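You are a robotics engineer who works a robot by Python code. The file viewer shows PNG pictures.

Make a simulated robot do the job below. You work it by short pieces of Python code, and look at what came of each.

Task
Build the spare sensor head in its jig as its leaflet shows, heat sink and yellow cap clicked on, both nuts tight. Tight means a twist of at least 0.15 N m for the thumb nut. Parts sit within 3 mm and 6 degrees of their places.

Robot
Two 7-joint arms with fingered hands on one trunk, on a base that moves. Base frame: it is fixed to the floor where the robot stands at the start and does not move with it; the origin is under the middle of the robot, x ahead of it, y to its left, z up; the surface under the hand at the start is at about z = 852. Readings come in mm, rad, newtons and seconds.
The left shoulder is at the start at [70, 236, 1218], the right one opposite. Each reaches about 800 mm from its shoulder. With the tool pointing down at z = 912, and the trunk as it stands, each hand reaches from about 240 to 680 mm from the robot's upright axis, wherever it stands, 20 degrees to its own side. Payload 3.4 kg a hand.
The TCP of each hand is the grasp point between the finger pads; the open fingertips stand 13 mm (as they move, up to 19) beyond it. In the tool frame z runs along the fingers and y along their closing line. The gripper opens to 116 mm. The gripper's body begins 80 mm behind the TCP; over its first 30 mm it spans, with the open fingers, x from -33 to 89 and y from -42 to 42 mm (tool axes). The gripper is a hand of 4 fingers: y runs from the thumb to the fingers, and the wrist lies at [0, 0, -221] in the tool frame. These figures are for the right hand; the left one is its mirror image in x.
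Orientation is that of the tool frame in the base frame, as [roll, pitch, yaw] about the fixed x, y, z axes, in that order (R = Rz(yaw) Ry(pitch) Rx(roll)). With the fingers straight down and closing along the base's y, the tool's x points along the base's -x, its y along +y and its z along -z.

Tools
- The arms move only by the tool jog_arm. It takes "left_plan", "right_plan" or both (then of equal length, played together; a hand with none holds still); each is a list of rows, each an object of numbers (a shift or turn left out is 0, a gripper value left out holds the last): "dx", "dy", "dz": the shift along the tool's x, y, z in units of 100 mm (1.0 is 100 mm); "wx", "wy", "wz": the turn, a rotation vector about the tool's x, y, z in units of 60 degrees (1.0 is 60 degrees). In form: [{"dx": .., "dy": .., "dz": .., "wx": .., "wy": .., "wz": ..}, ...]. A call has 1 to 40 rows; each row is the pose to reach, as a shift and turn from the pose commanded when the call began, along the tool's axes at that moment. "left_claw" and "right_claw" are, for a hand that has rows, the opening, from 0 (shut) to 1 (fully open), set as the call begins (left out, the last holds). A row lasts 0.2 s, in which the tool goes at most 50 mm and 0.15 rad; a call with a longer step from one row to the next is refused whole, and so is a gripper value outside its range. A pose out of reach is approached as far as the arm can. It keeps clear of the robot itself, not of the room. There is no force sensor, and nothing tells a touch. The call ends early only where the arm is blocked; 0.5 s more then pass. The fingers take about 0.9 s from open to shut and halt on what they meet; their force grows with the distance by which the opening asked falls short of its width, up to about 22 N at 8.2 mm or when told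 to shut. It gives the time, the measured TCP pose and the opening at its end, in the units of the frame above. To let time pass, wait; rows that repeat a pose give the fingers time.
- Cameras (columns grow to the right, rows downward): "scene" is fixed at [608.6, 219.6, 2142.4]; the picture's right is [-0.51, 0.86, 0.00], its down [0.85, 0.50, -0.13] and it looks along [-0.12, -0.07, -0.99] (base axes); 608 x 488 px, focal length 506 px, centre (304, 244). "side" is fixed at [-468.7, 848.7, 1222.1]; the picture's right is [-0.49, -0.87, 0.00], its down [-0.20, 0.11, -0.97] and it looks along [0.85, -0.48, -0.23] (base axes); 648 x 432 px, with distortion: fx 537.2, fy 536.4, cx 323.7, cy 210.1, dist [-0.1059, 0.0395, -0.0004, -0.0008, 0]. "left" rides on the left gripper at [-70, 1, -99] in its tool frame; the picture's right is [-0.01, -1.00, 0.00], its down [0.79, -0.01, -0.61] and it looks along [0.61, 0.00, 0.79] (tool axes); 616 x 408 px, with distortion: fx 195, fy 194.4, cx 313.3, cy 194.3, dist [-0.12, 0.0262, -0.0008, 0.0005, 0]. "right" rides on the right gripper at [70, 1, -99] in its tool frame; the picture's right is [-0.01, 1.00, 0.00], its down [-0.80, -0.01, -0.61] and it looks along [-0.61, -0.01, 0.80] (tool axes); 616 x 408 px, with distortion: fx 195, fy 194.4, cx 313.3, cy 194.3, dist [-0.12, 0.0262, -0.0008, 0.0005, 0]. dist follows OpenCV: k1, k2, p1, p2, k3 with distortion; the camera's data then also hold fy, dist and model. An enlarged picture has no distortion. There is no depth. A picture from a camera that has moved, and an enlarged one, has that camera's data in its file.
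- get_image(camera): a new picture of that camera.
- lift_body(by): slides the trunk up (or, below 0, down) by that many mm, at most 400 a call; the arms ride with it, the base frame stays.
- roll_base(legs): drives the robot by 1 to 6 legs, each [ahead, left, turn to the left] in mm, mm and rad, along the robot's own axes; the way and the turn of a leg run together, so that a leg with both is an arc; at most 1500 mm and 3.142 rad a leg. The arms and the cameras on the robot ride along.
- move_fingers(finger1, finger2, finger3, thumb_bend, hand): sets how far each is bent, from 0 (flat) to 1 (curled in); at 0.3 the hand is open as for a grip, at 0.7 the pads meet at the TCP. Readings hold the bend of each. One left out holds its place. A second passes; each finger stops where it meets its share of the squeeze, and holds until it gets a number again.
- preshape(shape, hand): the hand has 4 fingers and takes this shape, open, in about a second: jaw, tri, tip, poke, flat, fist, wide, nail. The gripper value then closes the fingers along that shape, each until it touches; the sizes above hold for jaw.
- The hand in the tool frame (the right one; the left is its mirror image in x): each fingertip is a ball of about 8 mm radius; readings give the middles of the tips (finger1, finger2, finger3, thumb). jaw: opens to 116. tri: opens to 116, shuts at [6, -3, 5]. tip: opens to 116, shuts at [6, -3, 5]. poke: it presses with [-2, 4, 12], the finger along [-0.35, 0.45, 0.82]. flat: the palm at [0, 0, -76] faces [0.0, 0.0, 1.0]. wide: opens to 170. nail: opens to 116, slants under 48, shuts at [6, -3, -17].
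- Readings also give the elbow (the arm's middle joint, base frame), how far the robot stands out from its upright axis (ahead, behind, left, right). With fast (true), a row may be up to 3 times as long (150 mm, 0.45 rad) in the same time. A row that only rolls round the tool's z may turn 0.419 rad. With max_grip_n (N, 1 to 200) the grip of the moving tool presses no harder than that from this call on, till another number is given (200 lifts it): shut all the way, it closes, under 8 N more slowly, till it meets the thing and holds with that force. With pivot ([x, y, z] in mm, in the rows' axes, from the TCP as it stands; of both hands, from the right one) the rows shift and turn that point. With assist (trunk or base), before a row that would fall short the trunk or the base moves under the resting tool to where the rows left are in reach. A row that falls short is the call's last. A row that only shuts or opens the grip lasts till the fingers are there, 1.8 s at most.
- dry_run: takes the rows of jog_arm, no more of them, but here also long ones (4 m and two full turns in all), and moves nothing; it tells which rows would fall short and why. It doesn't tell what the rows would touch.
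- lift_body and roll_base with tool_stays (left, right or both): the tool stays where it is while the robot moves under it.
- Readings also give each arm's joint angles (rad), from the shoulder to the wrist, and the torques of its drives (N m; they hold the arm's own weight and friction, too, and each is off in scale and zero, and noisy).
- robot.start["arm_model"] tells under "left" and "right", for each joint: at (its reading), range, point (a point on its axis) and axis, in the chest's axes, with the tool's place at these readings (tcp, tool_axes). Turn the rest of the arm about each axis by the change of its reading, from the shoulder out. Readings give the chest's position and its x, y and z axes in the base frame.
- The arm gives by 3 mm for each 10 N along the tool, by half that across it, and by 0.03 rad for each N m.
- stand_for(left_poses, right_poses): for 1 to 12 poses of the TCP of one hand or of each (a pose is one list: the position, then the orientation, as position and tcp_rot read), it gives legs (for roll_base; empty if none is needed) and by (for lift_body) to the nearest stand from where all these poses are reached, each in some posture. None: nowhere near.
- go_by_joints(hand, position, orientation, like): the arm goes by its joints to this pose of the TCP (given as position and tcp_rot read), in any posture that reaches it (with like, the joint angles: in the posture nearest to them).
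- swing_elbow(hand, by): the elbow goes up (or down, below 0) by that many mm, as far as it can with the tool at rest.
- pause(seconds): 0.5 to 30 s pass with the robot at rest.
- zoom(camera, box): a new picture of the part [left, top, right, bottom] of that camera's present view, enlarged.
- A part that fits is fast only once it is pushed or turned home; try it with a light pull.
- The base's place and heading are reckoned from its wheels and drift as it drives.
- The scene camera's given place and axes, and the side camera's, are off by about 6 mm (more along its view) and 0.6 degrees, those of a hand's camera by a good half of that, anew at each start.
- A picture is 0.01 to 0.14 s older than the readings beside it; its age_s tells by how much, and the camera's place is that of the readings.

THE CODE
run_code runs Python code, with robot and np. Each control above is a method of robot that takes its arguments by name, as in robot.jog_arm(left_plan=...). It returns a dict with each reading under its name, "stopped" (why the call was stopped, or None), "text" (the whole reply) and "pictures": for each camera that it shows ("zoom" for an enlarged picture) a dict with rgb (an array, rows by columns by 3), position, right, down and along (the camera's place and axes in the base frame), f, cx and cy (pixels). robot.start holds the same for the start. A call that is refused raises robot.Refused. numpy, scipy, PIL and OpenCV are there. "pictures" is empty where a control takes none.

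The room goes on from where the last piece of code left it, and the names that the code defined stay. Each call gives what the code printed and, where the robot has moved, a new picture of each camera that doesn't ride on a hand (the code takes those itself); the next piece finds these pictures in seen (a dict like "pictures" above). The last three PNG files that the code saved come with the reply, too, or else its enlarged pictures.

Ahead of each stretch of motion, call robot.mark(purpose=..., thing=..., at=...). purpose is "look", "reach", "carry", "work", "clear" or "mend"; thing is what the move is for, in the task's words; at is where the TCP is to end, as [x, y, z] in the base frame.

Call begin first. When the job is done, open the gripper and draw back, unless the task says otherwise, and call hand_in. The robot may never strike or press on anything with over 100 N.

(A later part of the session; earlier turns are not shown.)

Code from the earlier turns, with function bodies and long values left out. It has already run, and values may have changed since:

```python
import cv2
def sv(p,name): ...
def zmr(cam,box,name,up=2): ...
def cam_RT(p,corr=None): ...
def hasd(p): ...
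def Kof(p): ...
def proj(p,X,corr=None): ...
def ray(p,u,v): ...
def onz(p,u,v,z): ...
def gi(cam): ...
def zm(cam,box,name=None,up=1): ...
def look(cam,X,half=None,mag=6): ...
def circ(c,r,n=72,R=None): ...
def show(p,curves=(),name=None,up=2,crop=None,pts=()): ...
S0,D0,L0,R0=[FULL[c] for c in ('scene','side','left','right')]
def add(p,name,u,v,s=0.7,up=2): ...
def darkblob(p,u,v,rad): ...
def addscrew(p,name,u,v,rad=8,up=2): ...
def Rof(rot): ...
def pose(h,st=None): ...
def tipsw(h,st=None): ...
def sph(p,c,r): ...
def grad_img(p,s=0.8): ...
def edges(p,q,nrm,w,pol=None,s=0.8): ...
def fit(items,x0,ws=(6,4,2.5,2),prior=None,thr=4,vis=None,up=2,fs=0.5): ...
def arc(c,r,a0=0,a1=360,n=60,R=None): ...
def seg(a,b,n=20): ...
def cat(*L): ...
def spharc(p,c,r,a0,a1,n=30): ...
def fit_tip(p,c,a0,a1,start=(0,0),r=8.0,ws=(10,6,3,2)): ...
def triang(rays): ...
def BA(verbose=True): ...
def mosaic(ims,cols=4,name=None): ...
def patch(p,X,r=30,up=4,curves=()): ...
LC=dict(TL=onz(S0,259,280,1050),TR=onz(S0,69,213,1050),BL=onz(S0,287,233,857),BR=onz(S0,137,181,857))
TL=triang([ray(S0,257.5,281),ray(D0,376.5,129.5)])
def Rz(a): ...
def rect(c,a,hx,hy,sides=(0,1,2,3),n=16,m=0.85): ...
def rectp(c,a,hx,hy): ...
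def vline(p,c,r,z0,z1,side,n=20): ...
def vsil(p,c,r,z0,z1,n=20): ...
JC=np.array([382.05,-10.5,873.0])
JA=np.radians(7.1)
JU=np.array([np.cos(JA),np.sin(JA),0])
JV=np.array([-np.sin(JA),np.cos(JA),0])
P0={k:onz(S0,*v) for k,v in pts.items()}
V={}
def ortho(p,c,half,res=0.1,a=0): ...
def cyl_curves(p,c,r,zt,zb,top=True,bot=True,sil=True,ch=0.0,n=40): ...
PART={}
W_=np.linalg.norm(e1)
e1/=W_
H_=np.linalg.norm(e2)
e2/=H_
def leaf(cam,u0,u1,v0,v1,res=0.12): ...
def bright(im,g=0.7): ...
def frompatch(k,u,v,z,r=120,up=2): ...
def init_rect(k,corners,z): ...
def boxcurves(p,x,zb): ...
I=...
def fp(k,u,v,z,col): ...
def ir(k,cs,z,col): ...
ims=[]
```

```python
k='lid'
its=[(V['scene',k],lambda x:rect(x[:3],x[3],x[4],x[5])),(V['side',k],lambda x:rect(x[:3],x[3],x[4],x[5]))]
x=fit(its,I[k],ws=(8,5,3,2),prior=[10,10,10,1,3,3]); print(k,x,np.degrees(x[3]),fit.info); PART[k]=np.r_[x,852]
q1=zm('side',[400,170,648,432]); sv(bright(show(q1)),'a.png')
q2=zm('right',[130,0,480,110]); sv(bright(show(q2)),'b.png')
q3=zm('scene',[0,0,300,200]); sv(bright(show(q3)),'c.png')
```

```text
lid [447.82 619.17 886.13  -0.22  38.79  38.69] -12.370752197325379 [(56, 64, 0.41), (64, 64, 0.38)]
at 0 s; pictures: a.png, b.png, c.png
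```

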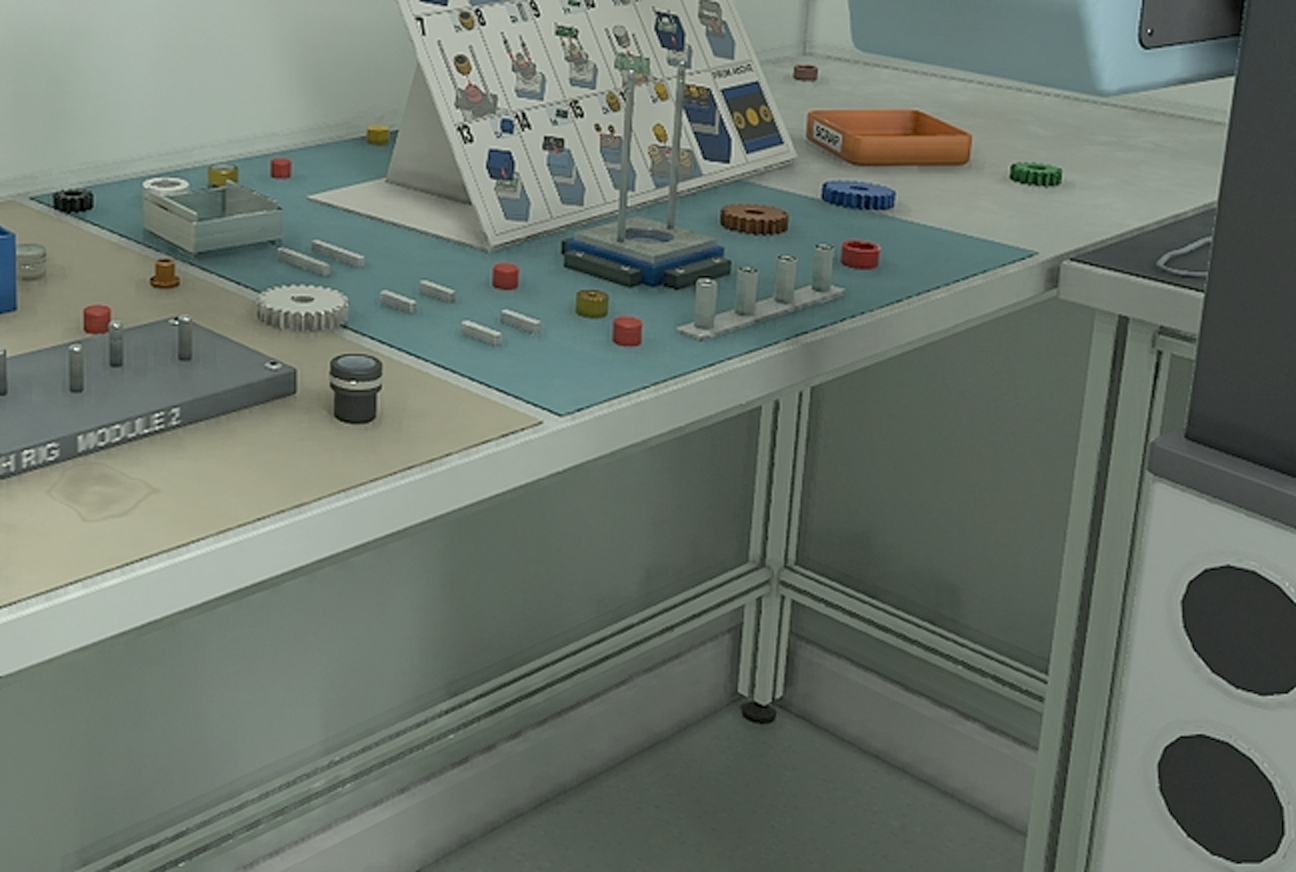

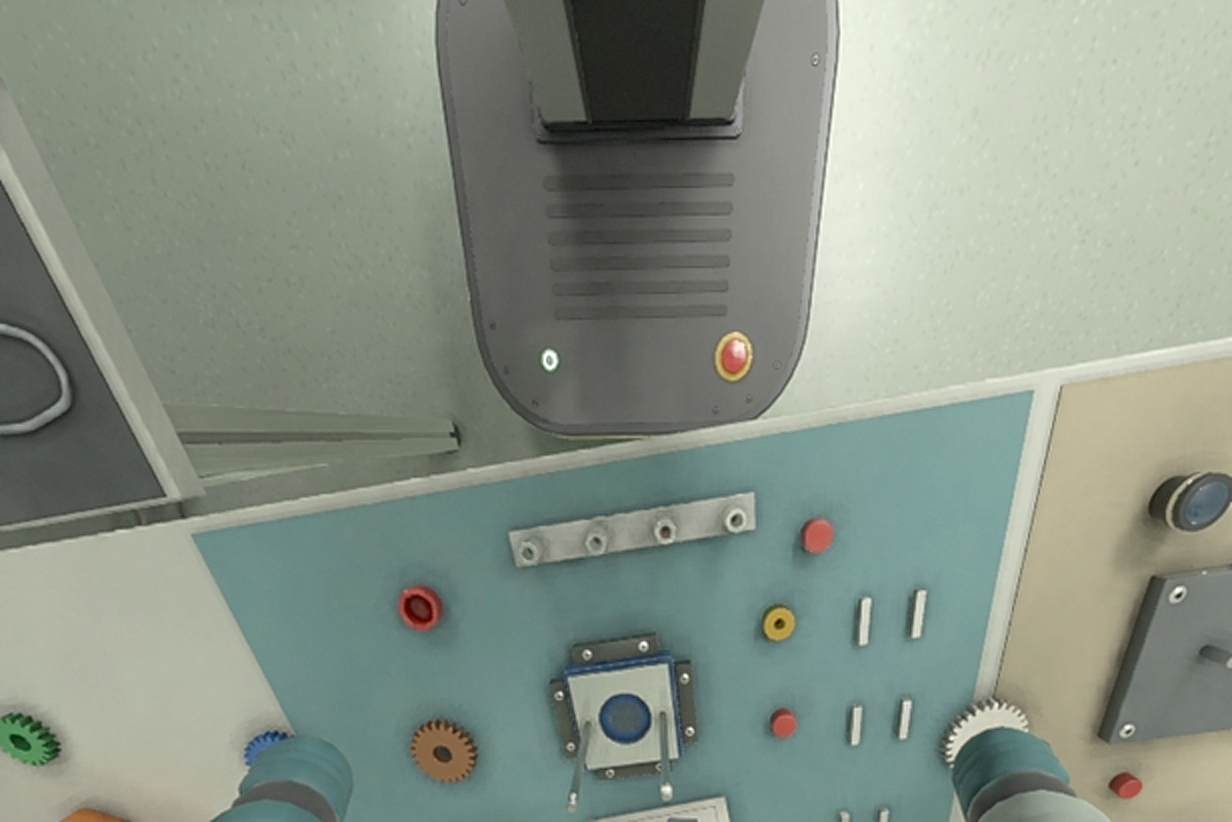

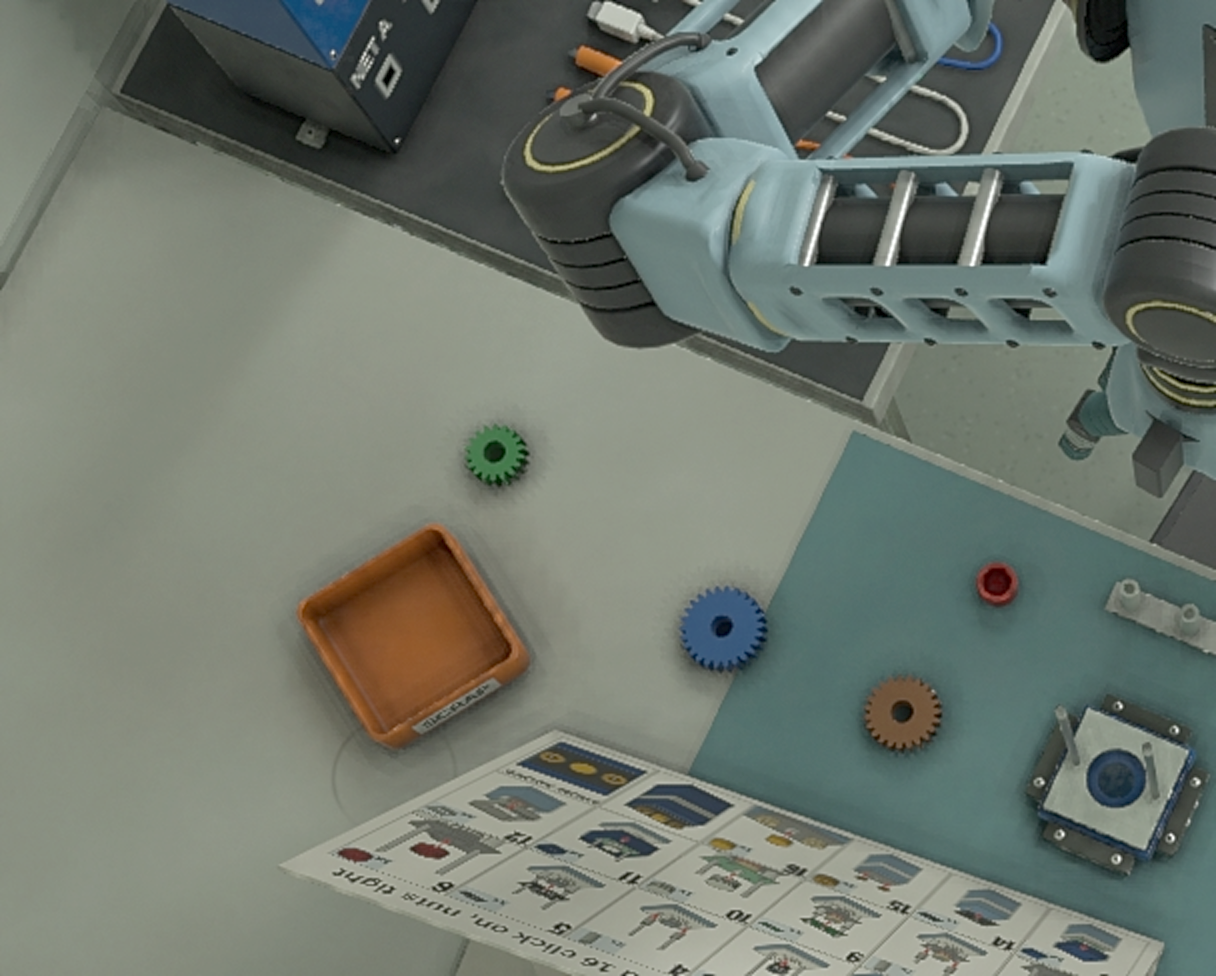

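```python
def U(p,u,v,up=2): return (u+.5)/up-.5,(v+.5)/up-.5
print('col foot',triang([ray(q2,*U(q2,741,138)),ray(S0,369.9,152.7)]))
cf=triang([ray(q2,*U(q2,741,138)),ray(S0,369.9,152.7)]); zp=cf[2]
for n,(u,v) in dict(colR=(538,141),colL=(741,138),front=(620,436),left=(838,40),right=(437,40),fl=(790,385),fr=(500,395)).items(): print(n,onz(q2,*U(q2,u,v),zp))
print('leg foot',onz(q2,*U(q2,458,437),20),'side table corner',onz(q2,*U(q2,205,495),852),onz(q2,*U(q2,0,85),852),onz(q3,*U(q3,877,420),852))
a=look('scene',[830,-200,852]); b=look('side',[800,50,860]); c=look('scene',[760,400,852])
def toJ(X): X=np.array(X,float)-JC; return np.array([X@JU,X@JV,X[2]+JC[2]])
def fromJ(u,v,z): return JC+JU*u+JV*v+[0,0,z-JC[2]]
for k in PART: print(k,toJ(PART[k][:3]))
cv=[np.array([fromJ(u,-600,852),fromJ(u,800,852)]) for u in (410,420,430,440,450)]
cv=[np.linspace(c_[0],c_[1],50) for c_ in cv]
show(a,cv,'a.png');show(b,cv,'b.png');show(c,cv,'c.png');
```

```text
col foot [-42.49 115.48 266.79]
colR [ -42.19 -110.37  266.79]
colL [-41.17 114.69 266.79]
front [220.1  -30.09 266.79]
left [-105.25  210.16  266.79]
right [-111.11 -207.04  266.79]
fl [169.43 196.79 266.79]
fr [ 174.34 -188.21  266.79]
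leg foot [ 219.07 -316.37   20.  ] side table corner [ 242.46 -267.36  852.  ] [  84.26 -288.    852.  ] [ 249.75 -277.56  852.  ]
ring [344.33 175.53 865.01]
lens [-86.53 356.19 883.51]
red [ -90.83 -126.15  863.77]
brass [344.94 115.83 868.98]
sink [239.47 371.18 870.66]
nut1 [-48.43 113.57 864.49]
nut2 [340.45 703.58 864.78]
cap [ 391.08 -102.57  864.66]
sp1 [-115.3   -41.24  884.69]
sp2 [-115.17    0.95  884.73]
sp3 [-115.16   43.1   884.96]
sp4 [-115.17   85.12  885.63]
mount [354.14 365.63 857.  ]
pcb [ 383.92 -272.09  857.  ]
plate [ 364.17 -401.28  858.  ]
tube [220.23 450.54 903.73]
frame [230.17 213.6  880.44]
lid [143.09 616.72 886.13]
at 0 s; pictures: a.png, b.png, c.png
```

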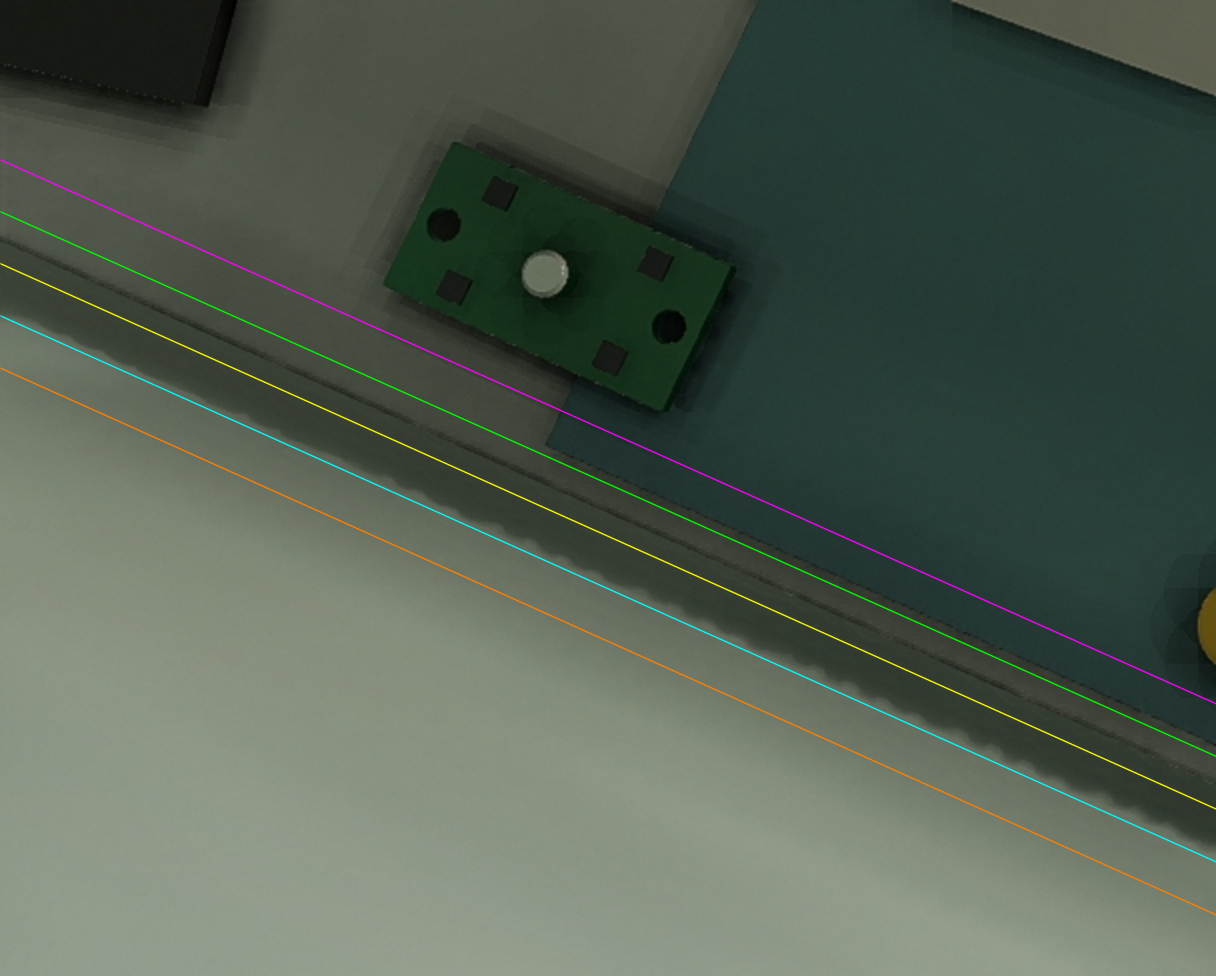

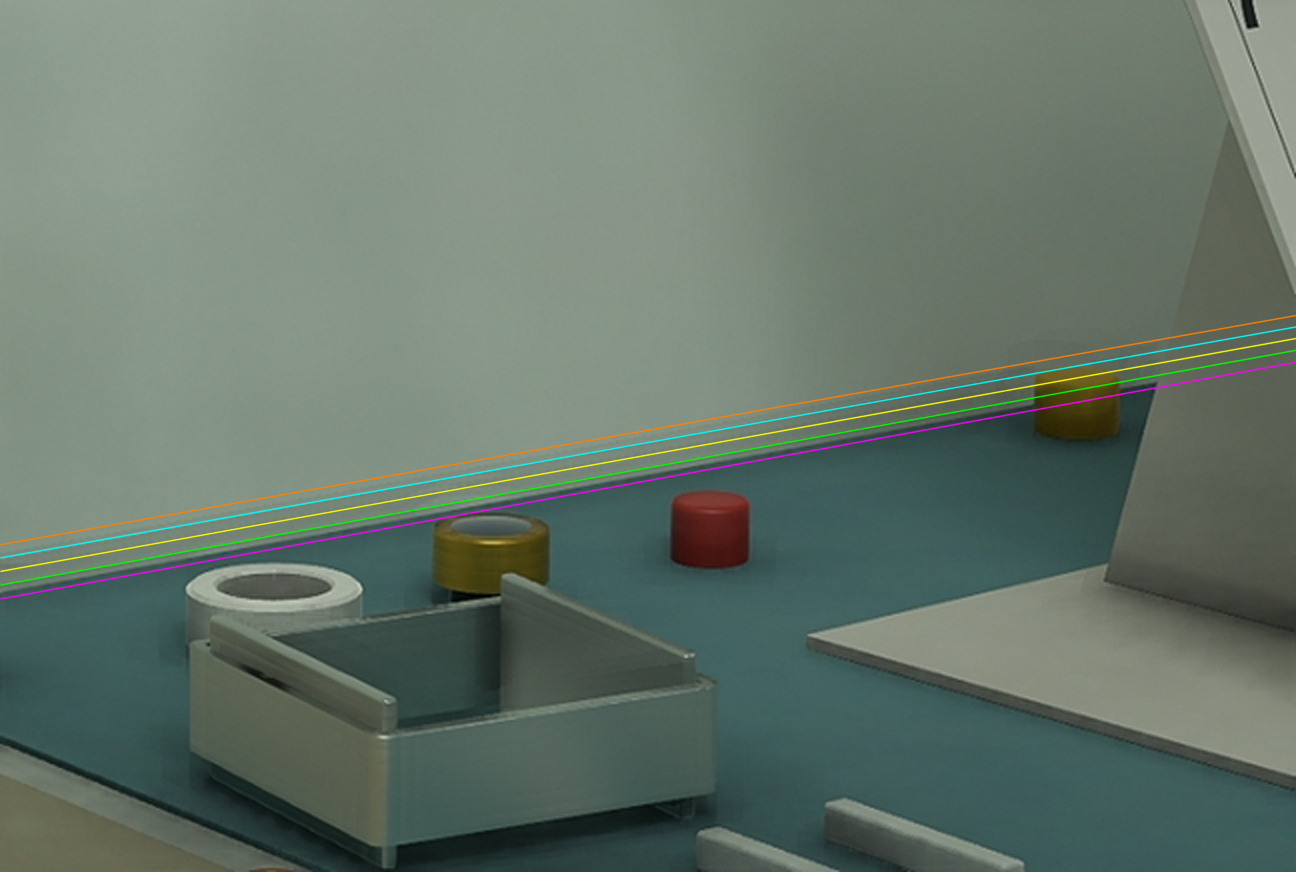

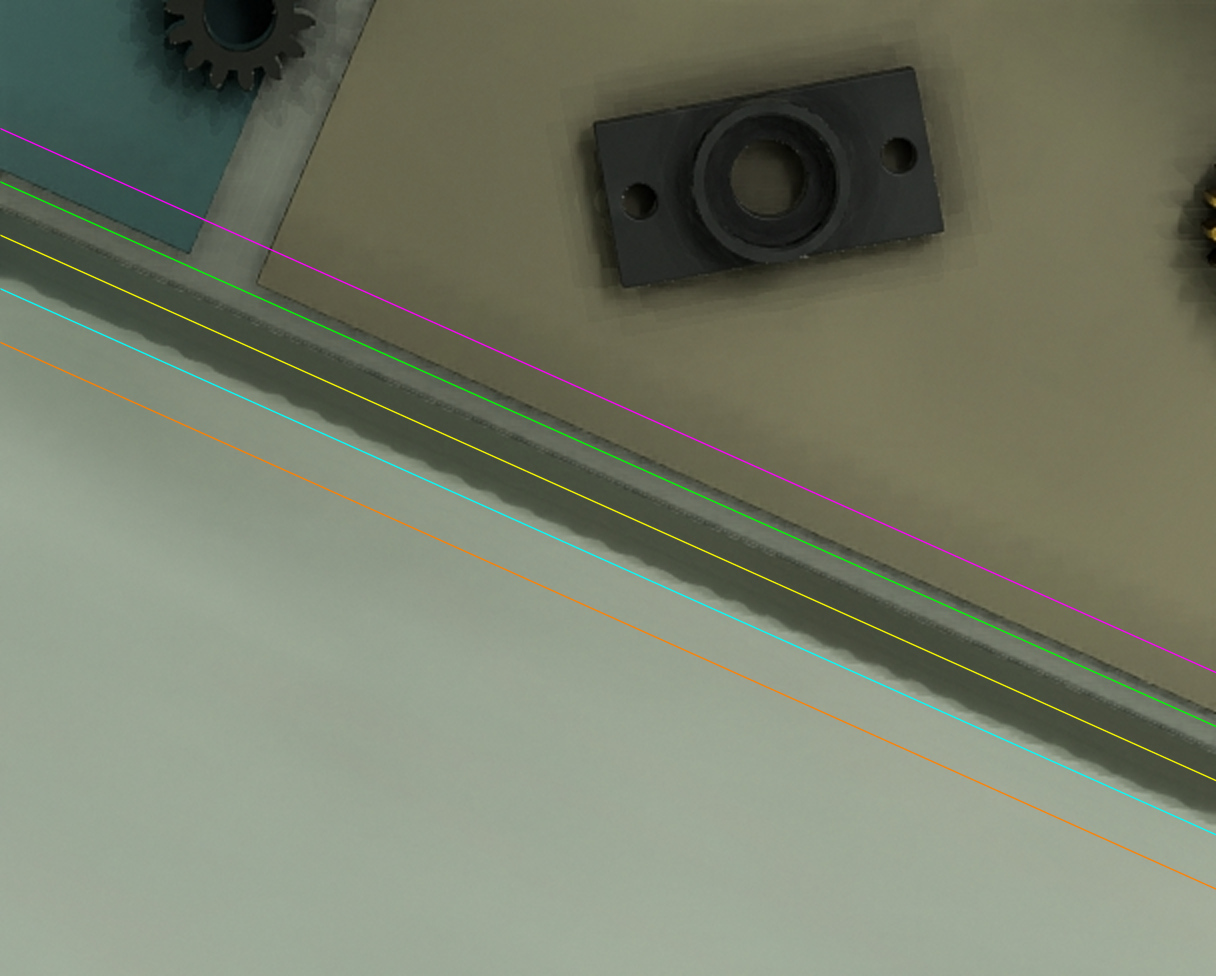

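```python
for (u,v) in ((430,866),(600,772),(735,697),(800,718),(1020,832)): print('floor',toJ(onz(q1,*U(q1,u,v),0)))
o,d=ray(q1,*U(q1,807,20)); 
for uu in (430,440,450,460,470): 
    t=(uu-toJ(o)[0])/(d@JU); print(uu,toJ(o+t*d))
print('side wall foot at table',toJ(onz(S0,0,70,852)),toJ(onz(S0,25,22,852)), 'table corner side', toJ(onz(q1,*U(q1,807,58),852)))
for (u,v) in ((491,471),(497,447),(530,460),(607,484)): print(u,v,toJ(onz(S0,u,v,0)),toJ(onz(S0,u,v,852)))
a=zm('scene',[460,400,608,488]); sv(bright(show(a)),'a.png')
b=zm('side',[0,180,220,432]); sv(bright(show(b)),'b.png')
c=zm('side',[430,330,560,432]); sv(bright(show(c),0.5),'c.png')
```

```text
floor [ 421.89 -241.43    0.  ]
floor [ 426.63 -531.39    0.  ]
floor [ 431.58 -802.86    0.  ]
floor [ 352.4  -828.61    0.  ]
floor [  65.33 -828.49    0.  ]
430 [ 430.   -830.77  890.86]
440 [ 440.   -846.04  888.04]
450 [ 450.   -861.31  885.22]
460 [ 460.   -876.57  882.39]
470 [ 470.   -891.84  879.57]
side wall foot at table [ -16.71 -831.22  852.  ] [-168.69 -834.2   852.  ] table corner side [ 405.13 -799.42  852.  ]
491 471 [ 534.62 1133.38    0.  ] [423.4  763.07 852.  ]
497 447 [ 437.98 1122.95    0.  ] [364.99 756.76 852.  ]
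530 460 [ 431.86 1262.94    0.  ] [361.29 841.37 852.  ]
607 484 [ 394.87 1577.91    0.  ] [ 338.93 1031.73  852.  ]
at 0 s; pictures: a.png, b.png, c.png
```

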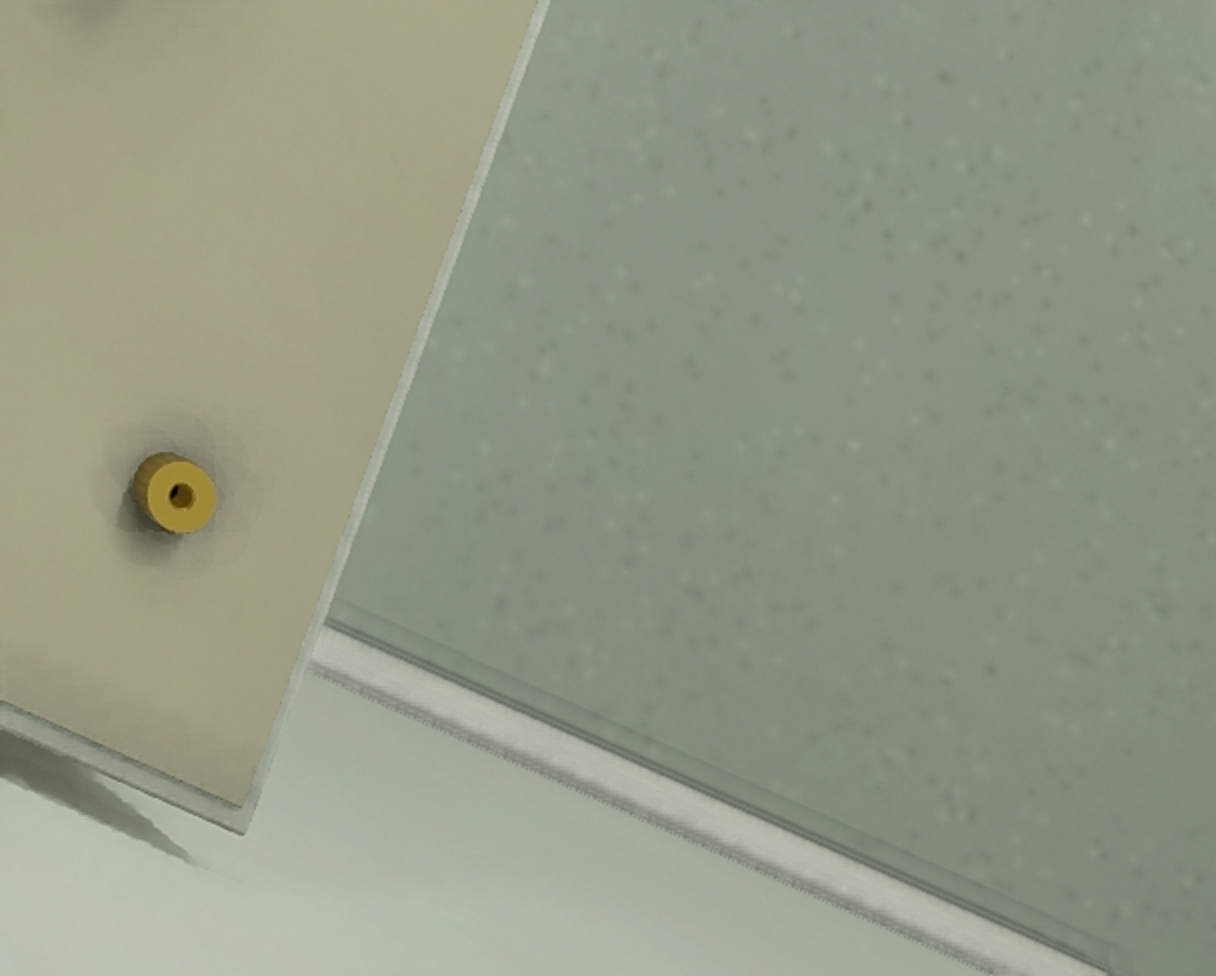

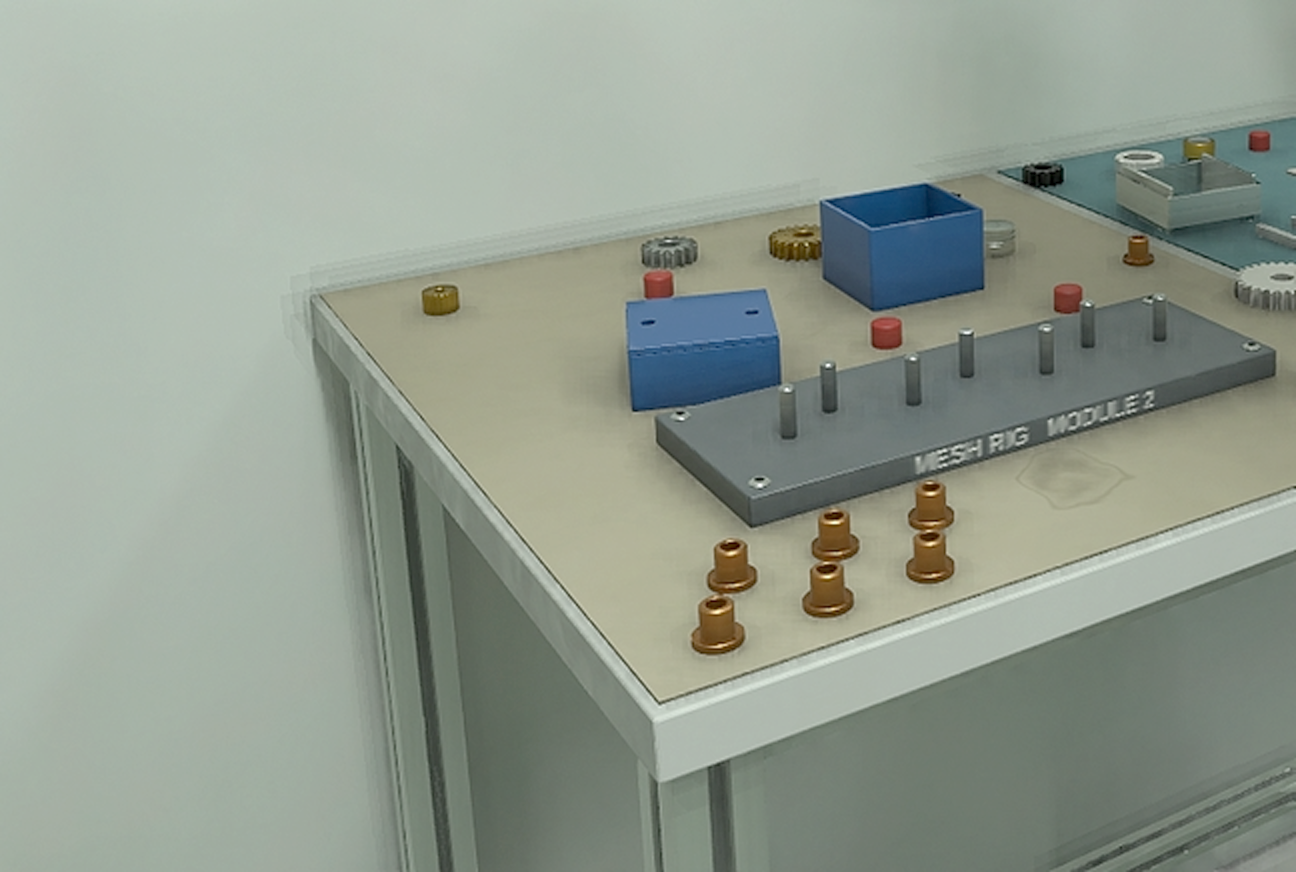

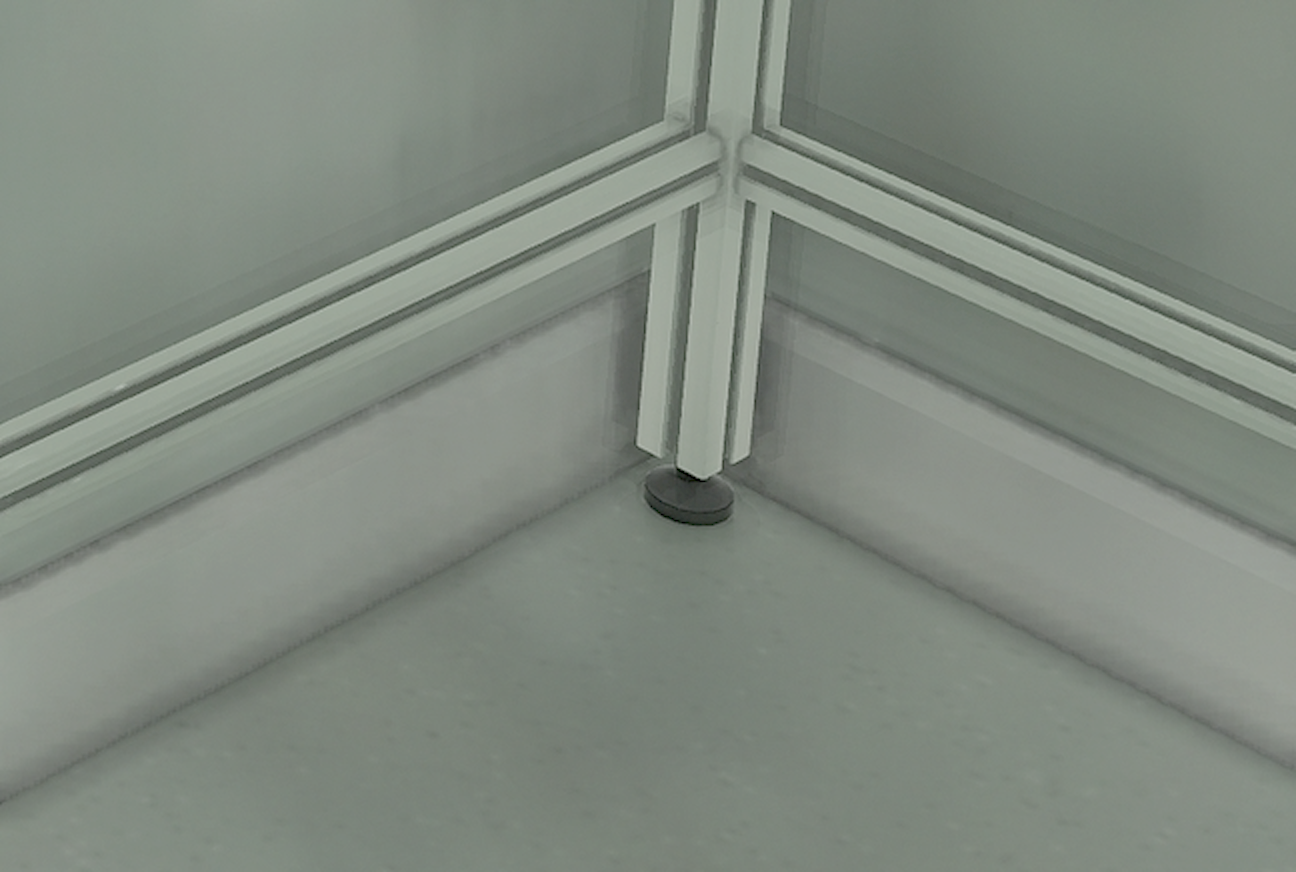

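```python
for (u,v) in ((328,626),(1105,972)): print('skirt foot',toJ(onz(a,*U(a,u,v),0)))
for (u,v) in ((311,673),(985,974)): print('skirt top',[toJ(onz(a,*U(a,u,v),z))[0].round(1) for z in (80,100,120)])
for (u,v) in ((0,803),(640,475)): print('foot',toJ(onz(c,*U(c,u,v),0)))
def onplane(p,u,v,P,n):
    o,d=ray(p,u,v); return o+d*((np.array(P)-o)@n)/(d@n)
for (u,v) in ((0,590),(640,282)): print('top',toJ(onplane(c,*U(c,u,v),fromJ(435,0,0),JU)))
ph=zm('side',[255,50,405,175]); t,R=pose('left')
def intool(p,u,v,x,h='left',st=None):
    t,R=pose(h,st); X=onplane(p,*U(p,u,v),t+R[:,0]*x,R[:,0]); return R.T@(X-t)
print('near +y finger: base,knuckle,joint3,tip',[intool(ph,*q,19) for q in ((580,415),(474,578),(447,708),(436,788))])
print('near -y finger',[intool(ph,*q,19) for q in ((775,412),(868,562),(888,682),(897,749))])
print('pin of knuckle',intool(ph,490,580,30),intool(ph,882,564,30))
print('box',[intool(ph,*q,50) for q in ((700,224),(767,224),(767,358),(700,358))])
print('cam',[intool(ph,*q,-85) for q in ((431,249),(449,212),(458,318),(480,176))])
pa2=look('scene',t+[40,0,100]); pb2=look('side',t+[0,0,110]); pc2=look('scene',pose('right')[0]+[20,0,100],half=90)
def toolbox(h,x0,x1,y0,y1,z0,z1,st=None):
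    t,R=pose(h,st); c=np.array([[x0,y0,z0],[x1,y0,z0],[x1,y1,z0],[x0,y1,z0],[x0,y0,z0],[x0,y0,z1],[x1,y0,z1],[x1,y0,z0],[x1,y0,z1],[x1,y1,z1],[x1,y1,z0],[x1,y1,z1],[x0,y1,z1],[x0,y1,z0],[x0,y1,z1],[x0,y0,z1]],float); return t+c@R.T
for p,nm in ((pa2,'a.png'),(pb2,'b.png')): show(p,[toolbox('left',-33,33,-42,42,-80,-123),toolbox('left',-89,-60,-12,12,-88,-120),toolbox('left',33,50,-10,10,-86,-118)],nm)
show(pc2,[toolbox('right',-33,33,-42,42,-80,-123),toolbox('right',89,60,-12,12,-88,-120),toolbox('right',-33,-50,-10,10,-86,-118)],'c.png');
```

```text
skirt foot [ 427.3  1131.38    0.  ]
skirt foot [ 427.53 1536.05    0.  ]
skirt top [np.float64(444.1), np.float64(442.3), np.float64(440.5)]
skirt top [np.float64(444.5), np.float64(442.6), np.float64(440.8)]
foot [ 424.8  -331.58    0.  ]
foot [ 417.98 -793.27    0.  ]
top [ 435.   -336.14  101.23]
top [ 435.   -804.63   97.89]
near +y finger: base,knuckle,joint3,tip [array([ 19.  ,  25.94, -79.21]), array([ 19.  ,  53.96, -42.76]), array([ 19.  ,  61.24, -13.13]), array([19.  , 64.28,  5.32])]
near -y finger [array([ 19.  , -27.46, -78.85]), array([ 19.  , -54.84, -42.17]), array([ 19.  , -61.4 , -12.41]), array([ 19.  , -64.47,   4.45])]
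pin of knuckle [ 30.    55.57 -43.2 ] [ 30.   -51.62 -42.61]
box [array([  50.  ,   12.39, -122.25]), array([  50.  ,   -5.3 , -122.32]), array([ 50.  ,  -5.7 , -92.57]), array([ 50.  ,  12.14, -92.79])]
cam [array([ -85.  ,   11.63, -116.72]), array([ -85.  ,    6.37, -125.95]), array([-85.  ,   4.01, -99.41]), array([ -85.  ,   -2.64, -134.97])]
at 0 s; pictures: a.png, b.png, c.png
```

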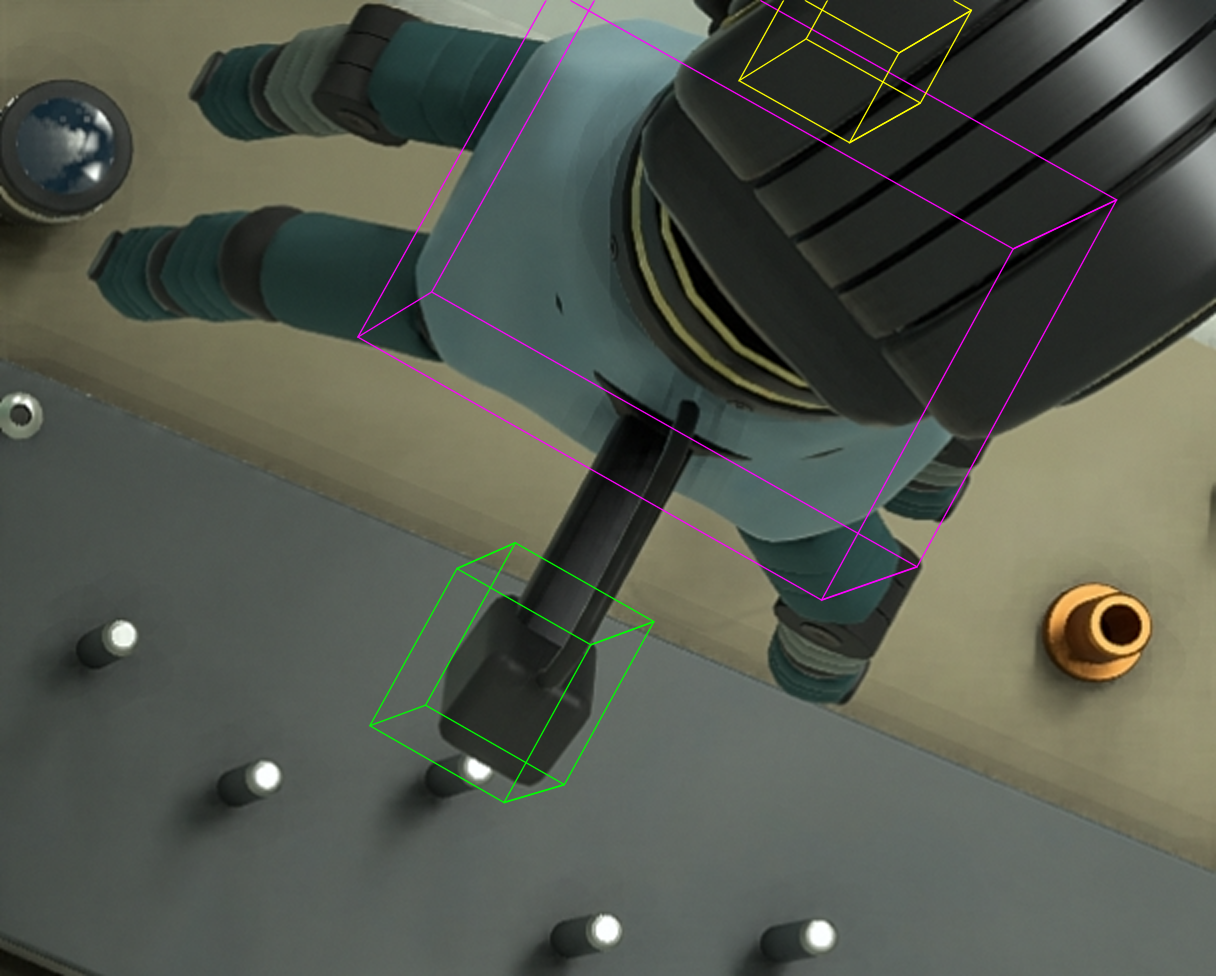

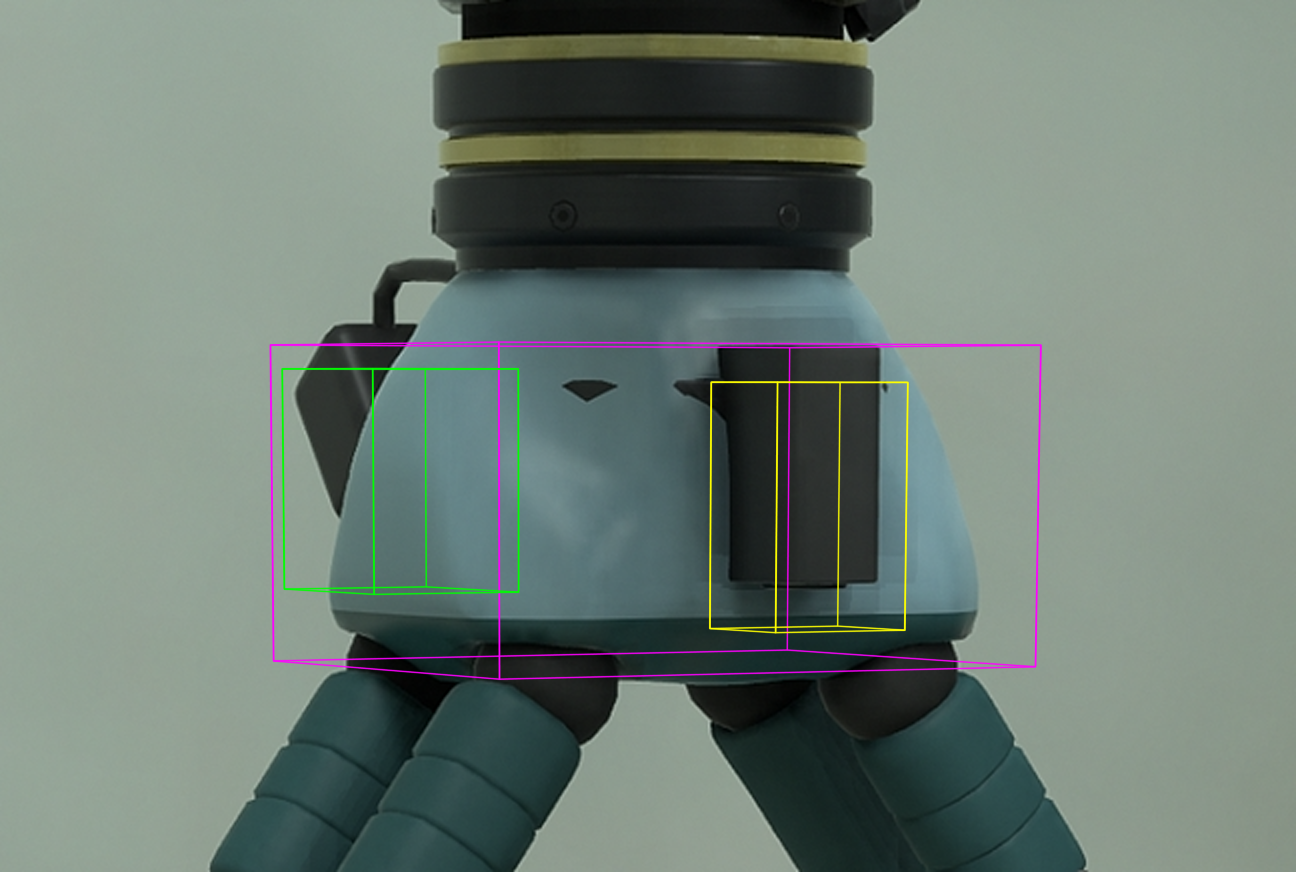

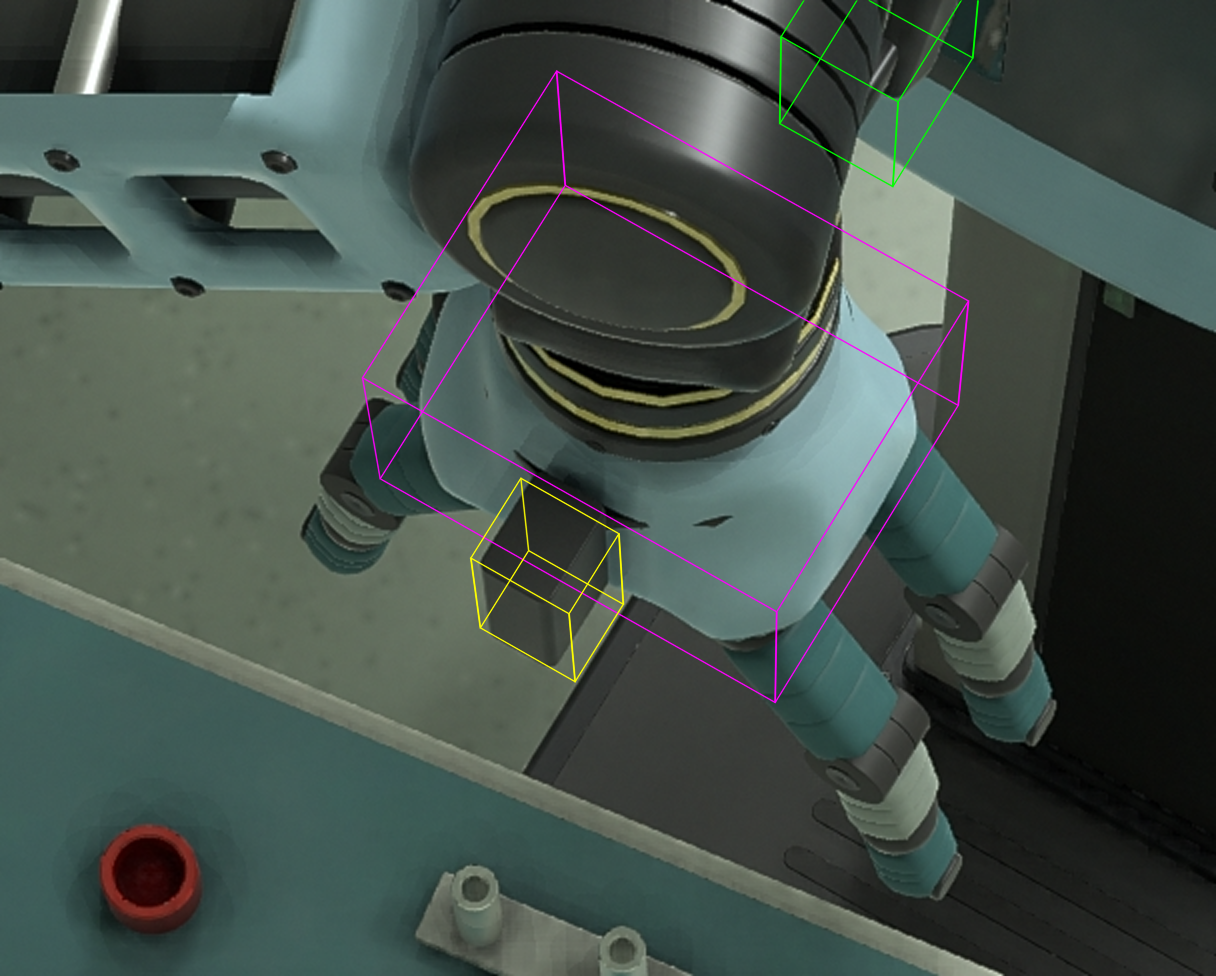

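```python
RJ=Rz(JA)
def finger_pts(b):
    s=(b-0.3)/0.4; q1=np.radians(37.5+(12.3-37.5)*s); q2=np.radians(13.8+(-35.5-13.8)*s)
    B=np.array([26.5,-79.5]); K=B+46.3*np.array([np.sin(q1),np.cos(q1)]); T=K+49.0*np.array([np.sin(q2),np.cos(q2)])
    return B,K,T
def bend_for(y):
    bs=np.linspace(0.2,0.72,200); ys=[finger_pts(b)[2][0] for b in bs]; return float(np.interp(-y,-np.array(ys),bs))
def boxpts(x0,x1,y0,y1,z0,z1,s=4):
    g=[np.linspace(a,b,max(2,int(abs(b-a)/s)+1)) for a,b in ((x0,x1),(y0,y1),(z0,z1))]
    X,Y,Z=np.meshgrid(*g,indexing='ij'); m=np.zeros(X.shape,bool); m[0]=m[-1]=True; m[:,0]=m[:,-1]=True; m[:,:,0]=m[:,:,-1]=True
    return np.stack([X[m],Y[m],Z[m],0*X[m]],1)
BODY=np.concatenate([boxpts(-33,33,-42,42,-123,-77),boxpts(33,66,-7,7,-126,-110),boxpts(58,89,-12,12,-126,-92),boxpts(-50,-33,-10,10,-123,-92),
   np.array([[0,0,z,32] for z in range(-130,-180,-8)]+[[0,0,-221,62],[0,0,-200,50]],float)])
def hand_model(h,bends):
    # right-hand frame, fingers: 1(+x,+y) 2(-x,+y) 3(-x,-y) thumb(+x,-y)
    L=[BODY]
    for (sx,sy),b in zip(((1,1),(-1,1),(-1,-1),(1,-1)),bends):
        B,K,T=finger_pts(b)
        for A_,B_,r0,r1 in ((B,K,11,11),(K,T,10.5,8)):
            t=np.linspace(0,1,16)[:,None]; P=A_+(B_-A_)*t; L.append(np.c_[np.full(16,19*sx),P[:,0]*sy,P[:,1],r0+(r1-r0)*t[:,0]])
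    M=np.concatenate(L).copy()
    if h=='left': M[:,0]*=-1
    return M
def Rtool(h,az,tilt):
    """az: direction (deg, jig frame) from the grip to the wrist; camera on the upper side"""
    f=np.radians(az)+JA; t=np.radians(tilt)
    z=np.array([-np.sin(t)*np.cos(f),-np.sin(t)*np.sin(f),-np.cos(t)]); c=np.array([-np.cos(t)*np.cos(f),-np.cos(t)*np.sin(f),np.sin(t)])
    x=c if h=='right' else -c
    return np.stack([x,np.cross(z,x),z],1)
def pinch(h,r,pair='far'):
    T=finger_pts(bend_for(r+8))[2]; sx=(-1 if pair=='far' else 1 if pair=='near' else 0)*(1 if h=='right' else -1)
    return np.array([19*sx,0,T[1]])
def d_cyl(P,c,r,z0,z1):
    dr=np.hypot(P[:,0]-c[0],P[:,1]-c[1])-r; dz=np.maximum(P[:,2]-z1,z0-P[:,2])
    return np.where((dr>0)&(dz>0),np.hypot(dr,dz),np.maximum(dr,dz))
def d_box(P,c,R,h):
    q=np.abs((P-c)@R)-h; return np.linalg.norm(np.maximum(q,0),axis=1)+np.minimum(q.max(1),0)
RODL=np.array([378.6,16.8,995.9]); RODR=np.array([385.4,-37.9,995.9])
nL=np.cross(e1,e2)
OB={'rodL':lambda P:d_cyl(P,RODL,2.8,870,996),'rodR':lambda P:d_cyl(P,RODR,2.8,870,996),'table':lambda P:P[:,2]-852,'wall':lambda P:440-(P-JC)@JU,
    'leaflet':lambda P:d_box(P,LC['BL']+e1*210+e2*151,np.stack([e1,e2,nL],1),np.array([211,153,4])),
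    'stand':lambda P:d_box(P,(onz(S0,263,303,853)+LC['BR'])/2*[1,1,0]+[0,0,853],Rz(np.arctan2(e1[0],-e1[1])),np.array([96,211,3])),
    'strut':lambda P:d_box(P,LC['BL']+e1*210+[150*np.cos(.197),150*np.sin(.197),100],Rz(np.arctan2(e1[0],-e1[1])),np.array([25,150,110])),
    'base':lambda P:d_box(P,JC*[1,1,0]+[0,0,862.5],RJ,np.array([39,39,10.5])),'jigbars':lambda P:d_box(P,JC*[1,1,0]+[0,0,857],RJ,np.array([52,52,6.5])),
    'rig':lambda P:d_box(P,np.array([333,503.4,872]),RJ,np.array([57,156,22]))}
def addcyl(n,x,y,r,zt): OB[n]=lambda P:d_cyl(P,(x,y),r,852,zt)
def addbox(n,x,zt): OB[n]=lambda P:d_box(P,np.array([x[0],x[1],(zt+852)/2]),Rz(x[3]),np.array([x[4],x[5],(zt-852)/2]))
for k,x in PART.items():
    if len(x)==5: addcyl(k,x[0],x[1],x[3],x[2])
    else: addbox(k,x,{'mount':864,'pcb':865,'plate':867,'frame':883}.get(k,x[2]))
for i,(u,v,r,zt) in enumerate([(339,180,9,866),(313,219,9,866),(238,325,9,866),(398,294,9,866),(364,355,9,866),(440,318,9,866),(444,390,9,866),(362,255,30,864),(308,364,17,864),(397,382,25,864),(423,408,19,864),(359,299,10,869),(223,176,25,864),(178,155,28,864),(122,113,20,864)]):
    X=onz(S0,u,v,zt); addcyl('o%d'%i,X[0],X[1],r,zt)
def clear(h,t,R,bends,skip=(),n=3,only=None):
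    M=hand_model(h,bends); P=t+M[:,:3]@R.T; out=[]
    for k,f in OB.items():
        if k in skip or (only and k not in only): continue
        d=f(P)-M[:,3]; i=d.argmin(); out.append((round(float(d[i]),1),k,M[i,:3].round(0).tolist()))
    return sorted(out)[:n]
for nme,r,z in (('ring',19,877.5),('lens',14.3,893),('red',13,916)):
    print(nme); b=bend_for(r+8); bo=bend_for(r+12)
    for tilt in (45,50,55,60,65):
        row=[]
        for az in (90,105,115,125,135):
            R=Rtool('left',az,tilt); t=fromJ(0,0,z)-R@pinch('left',r)
            row.append(min(clear('left',t,R,[.3,bb,bb,.3],only=('rodL','rodR'),n=1)[0] for bb in (b,bo))[::2])
        print(tilt,row)
```

```text
ring
45 [(-0.8, [-29.0, -2.0, -77.0]), (-1.2, [-29.0, 6.0, -77.0]), (-1.2, [-33.0, 10.0, -77.0]), (0.1, [-33.0, 14.0, -77.0]), (2.7, [-33.0, 18.0, -77.0])]
50 [(3.3, [-33.0, -2.0, -77.0]), (4.0, [-33.0, 6.0, -77.0]), (5.7, [-33.0, 10.0, -77.0]), (7.6, [-58.0, 12.0, -92.0]), (3.1, [19.0, 33.0, -8.0])]
55 [(9.5, [-62.0, 0.0, -92.0]), (10.2, [-62.0, 8.0, -92.0]), (11.4, [-62.0, 12.0, -92.0]), (7.3, [19.0, 33.0, -8.0]), (2.8, [19.0, 33.0, -8.0])]
60 [(16.7, [-67.0, 0.0, -92.0]), (16.5, [19.0, 34.0, -11.0]), (11.7, [19.0, 34.0, -11.0]), (7.0, [19.0, 33.0, -8.0]), (2.6, [19.0, 33.0, -8.0])]
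65 [(23.2, [19.0, -33.0, -8.0]), (16.3, [19.0, 33.0, -8.0]), (11.5, [19.0, 33.0, -8.0]), (6.7, [19.0, 33.0, -8.0]), (2.4, [19.0, 32.0, -5.0])]
lens
45 [(-0.8, [-33.0, -2.0, -81.0]), (-1.5, [-29.0, 6.0, -77.0]), (-1.1, [-33.0, 10.0, -77.0]), (-0.3, [-33.0, 14.0, -77.0]), (0.7, [19.0, 30.0, -9.0])]
50 [(2.9, [-33.0, -2.0, -77.0]), (3.5, [-33.0, 6.0, -77.0]), (5.2, [-33.0, 10.0, -77.0]), (4.8, [19.0, 31.0, -12.0]), (0.1, [19.0, 30.0, -9.0])]
55 [(10.8, [-33.0, -2.0, -77.0]), (11.7, [-33.0, 6.0, -77.0]), (9.1, [19.0, 31.0, -12.0]), (4.4, [19.0, 31.0, -12.0]), (-0.3, [19.0, 30.0, -9.0])]
60 [(18.7, [-33.0, -2.0, -77.0]), (13.5, [19.0, 30.0, -9.0]), (8.8, [19.0, 31.0, -12.0]), (4.0, [19.0, 30.0, -9.0]), (-0.6, [19.0, 30.0, -9.0])]
65 [(20.1, [19.0, -30.0, -9.0]), (13.2, [19.0, 30.0, -9.0]), (8.5, [19.0, 30.0, -9.0]), (3.7, [19.0, 30.0, -9.0]), (-0.8, [19.0, 30.0, -9.0])]
red
45 [(8.4, [-16.0, -2.0, -77.0]), (8.9, [-16.0, 6.0, -77.0]), (7.2, [-19.0, 28.0, -77.0]), (4.6, [19.0, 30.0, -12.0]), (-0.1, [19.0, 30.0, -12.0])]
50 [(11.9, [-25.0, -2.0, -77.0]), (12.4, [-25.0, 6.0, -77.0]), (8.8, [19.0, 30.0, -12.0]), (4.0, [19.0, 30.0, -12.0]), (-0.6, [19.0, 29.0, -9.0])]
55 [(15.6, [-29.0, -2.0, -77.0]), (13.1, [19.0, 30.0, -12.0]), (8.3, [19.0, 30.0, -12.0]), (3.6, [19.0, 30.0, -12.0]), (-1.1, [19.0, 29.0, -9.0])]
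60 [(19.5, [19.0, -29.0, -9.0]), (12.7, [19.0, 29.0, -9.0]), (8.0, [19.0, 30.0, -12.0]), (3.2, [19.0, 29.0, -9.0]), (-1.4, [19.0, 29.0, -9.0])]
65 [(19.3, [19.0, -29.0, -9.0]), (12.4, [19.0, 29.0, -9.0]), (7.7, [19.0, 29.0, -9.0]), (2.9, [19.0, 29.0, -9.0]), (-1.7, [19.0, 29.0, -9.0])]
at 0 s; pictures: none, as the robot has not moved
```

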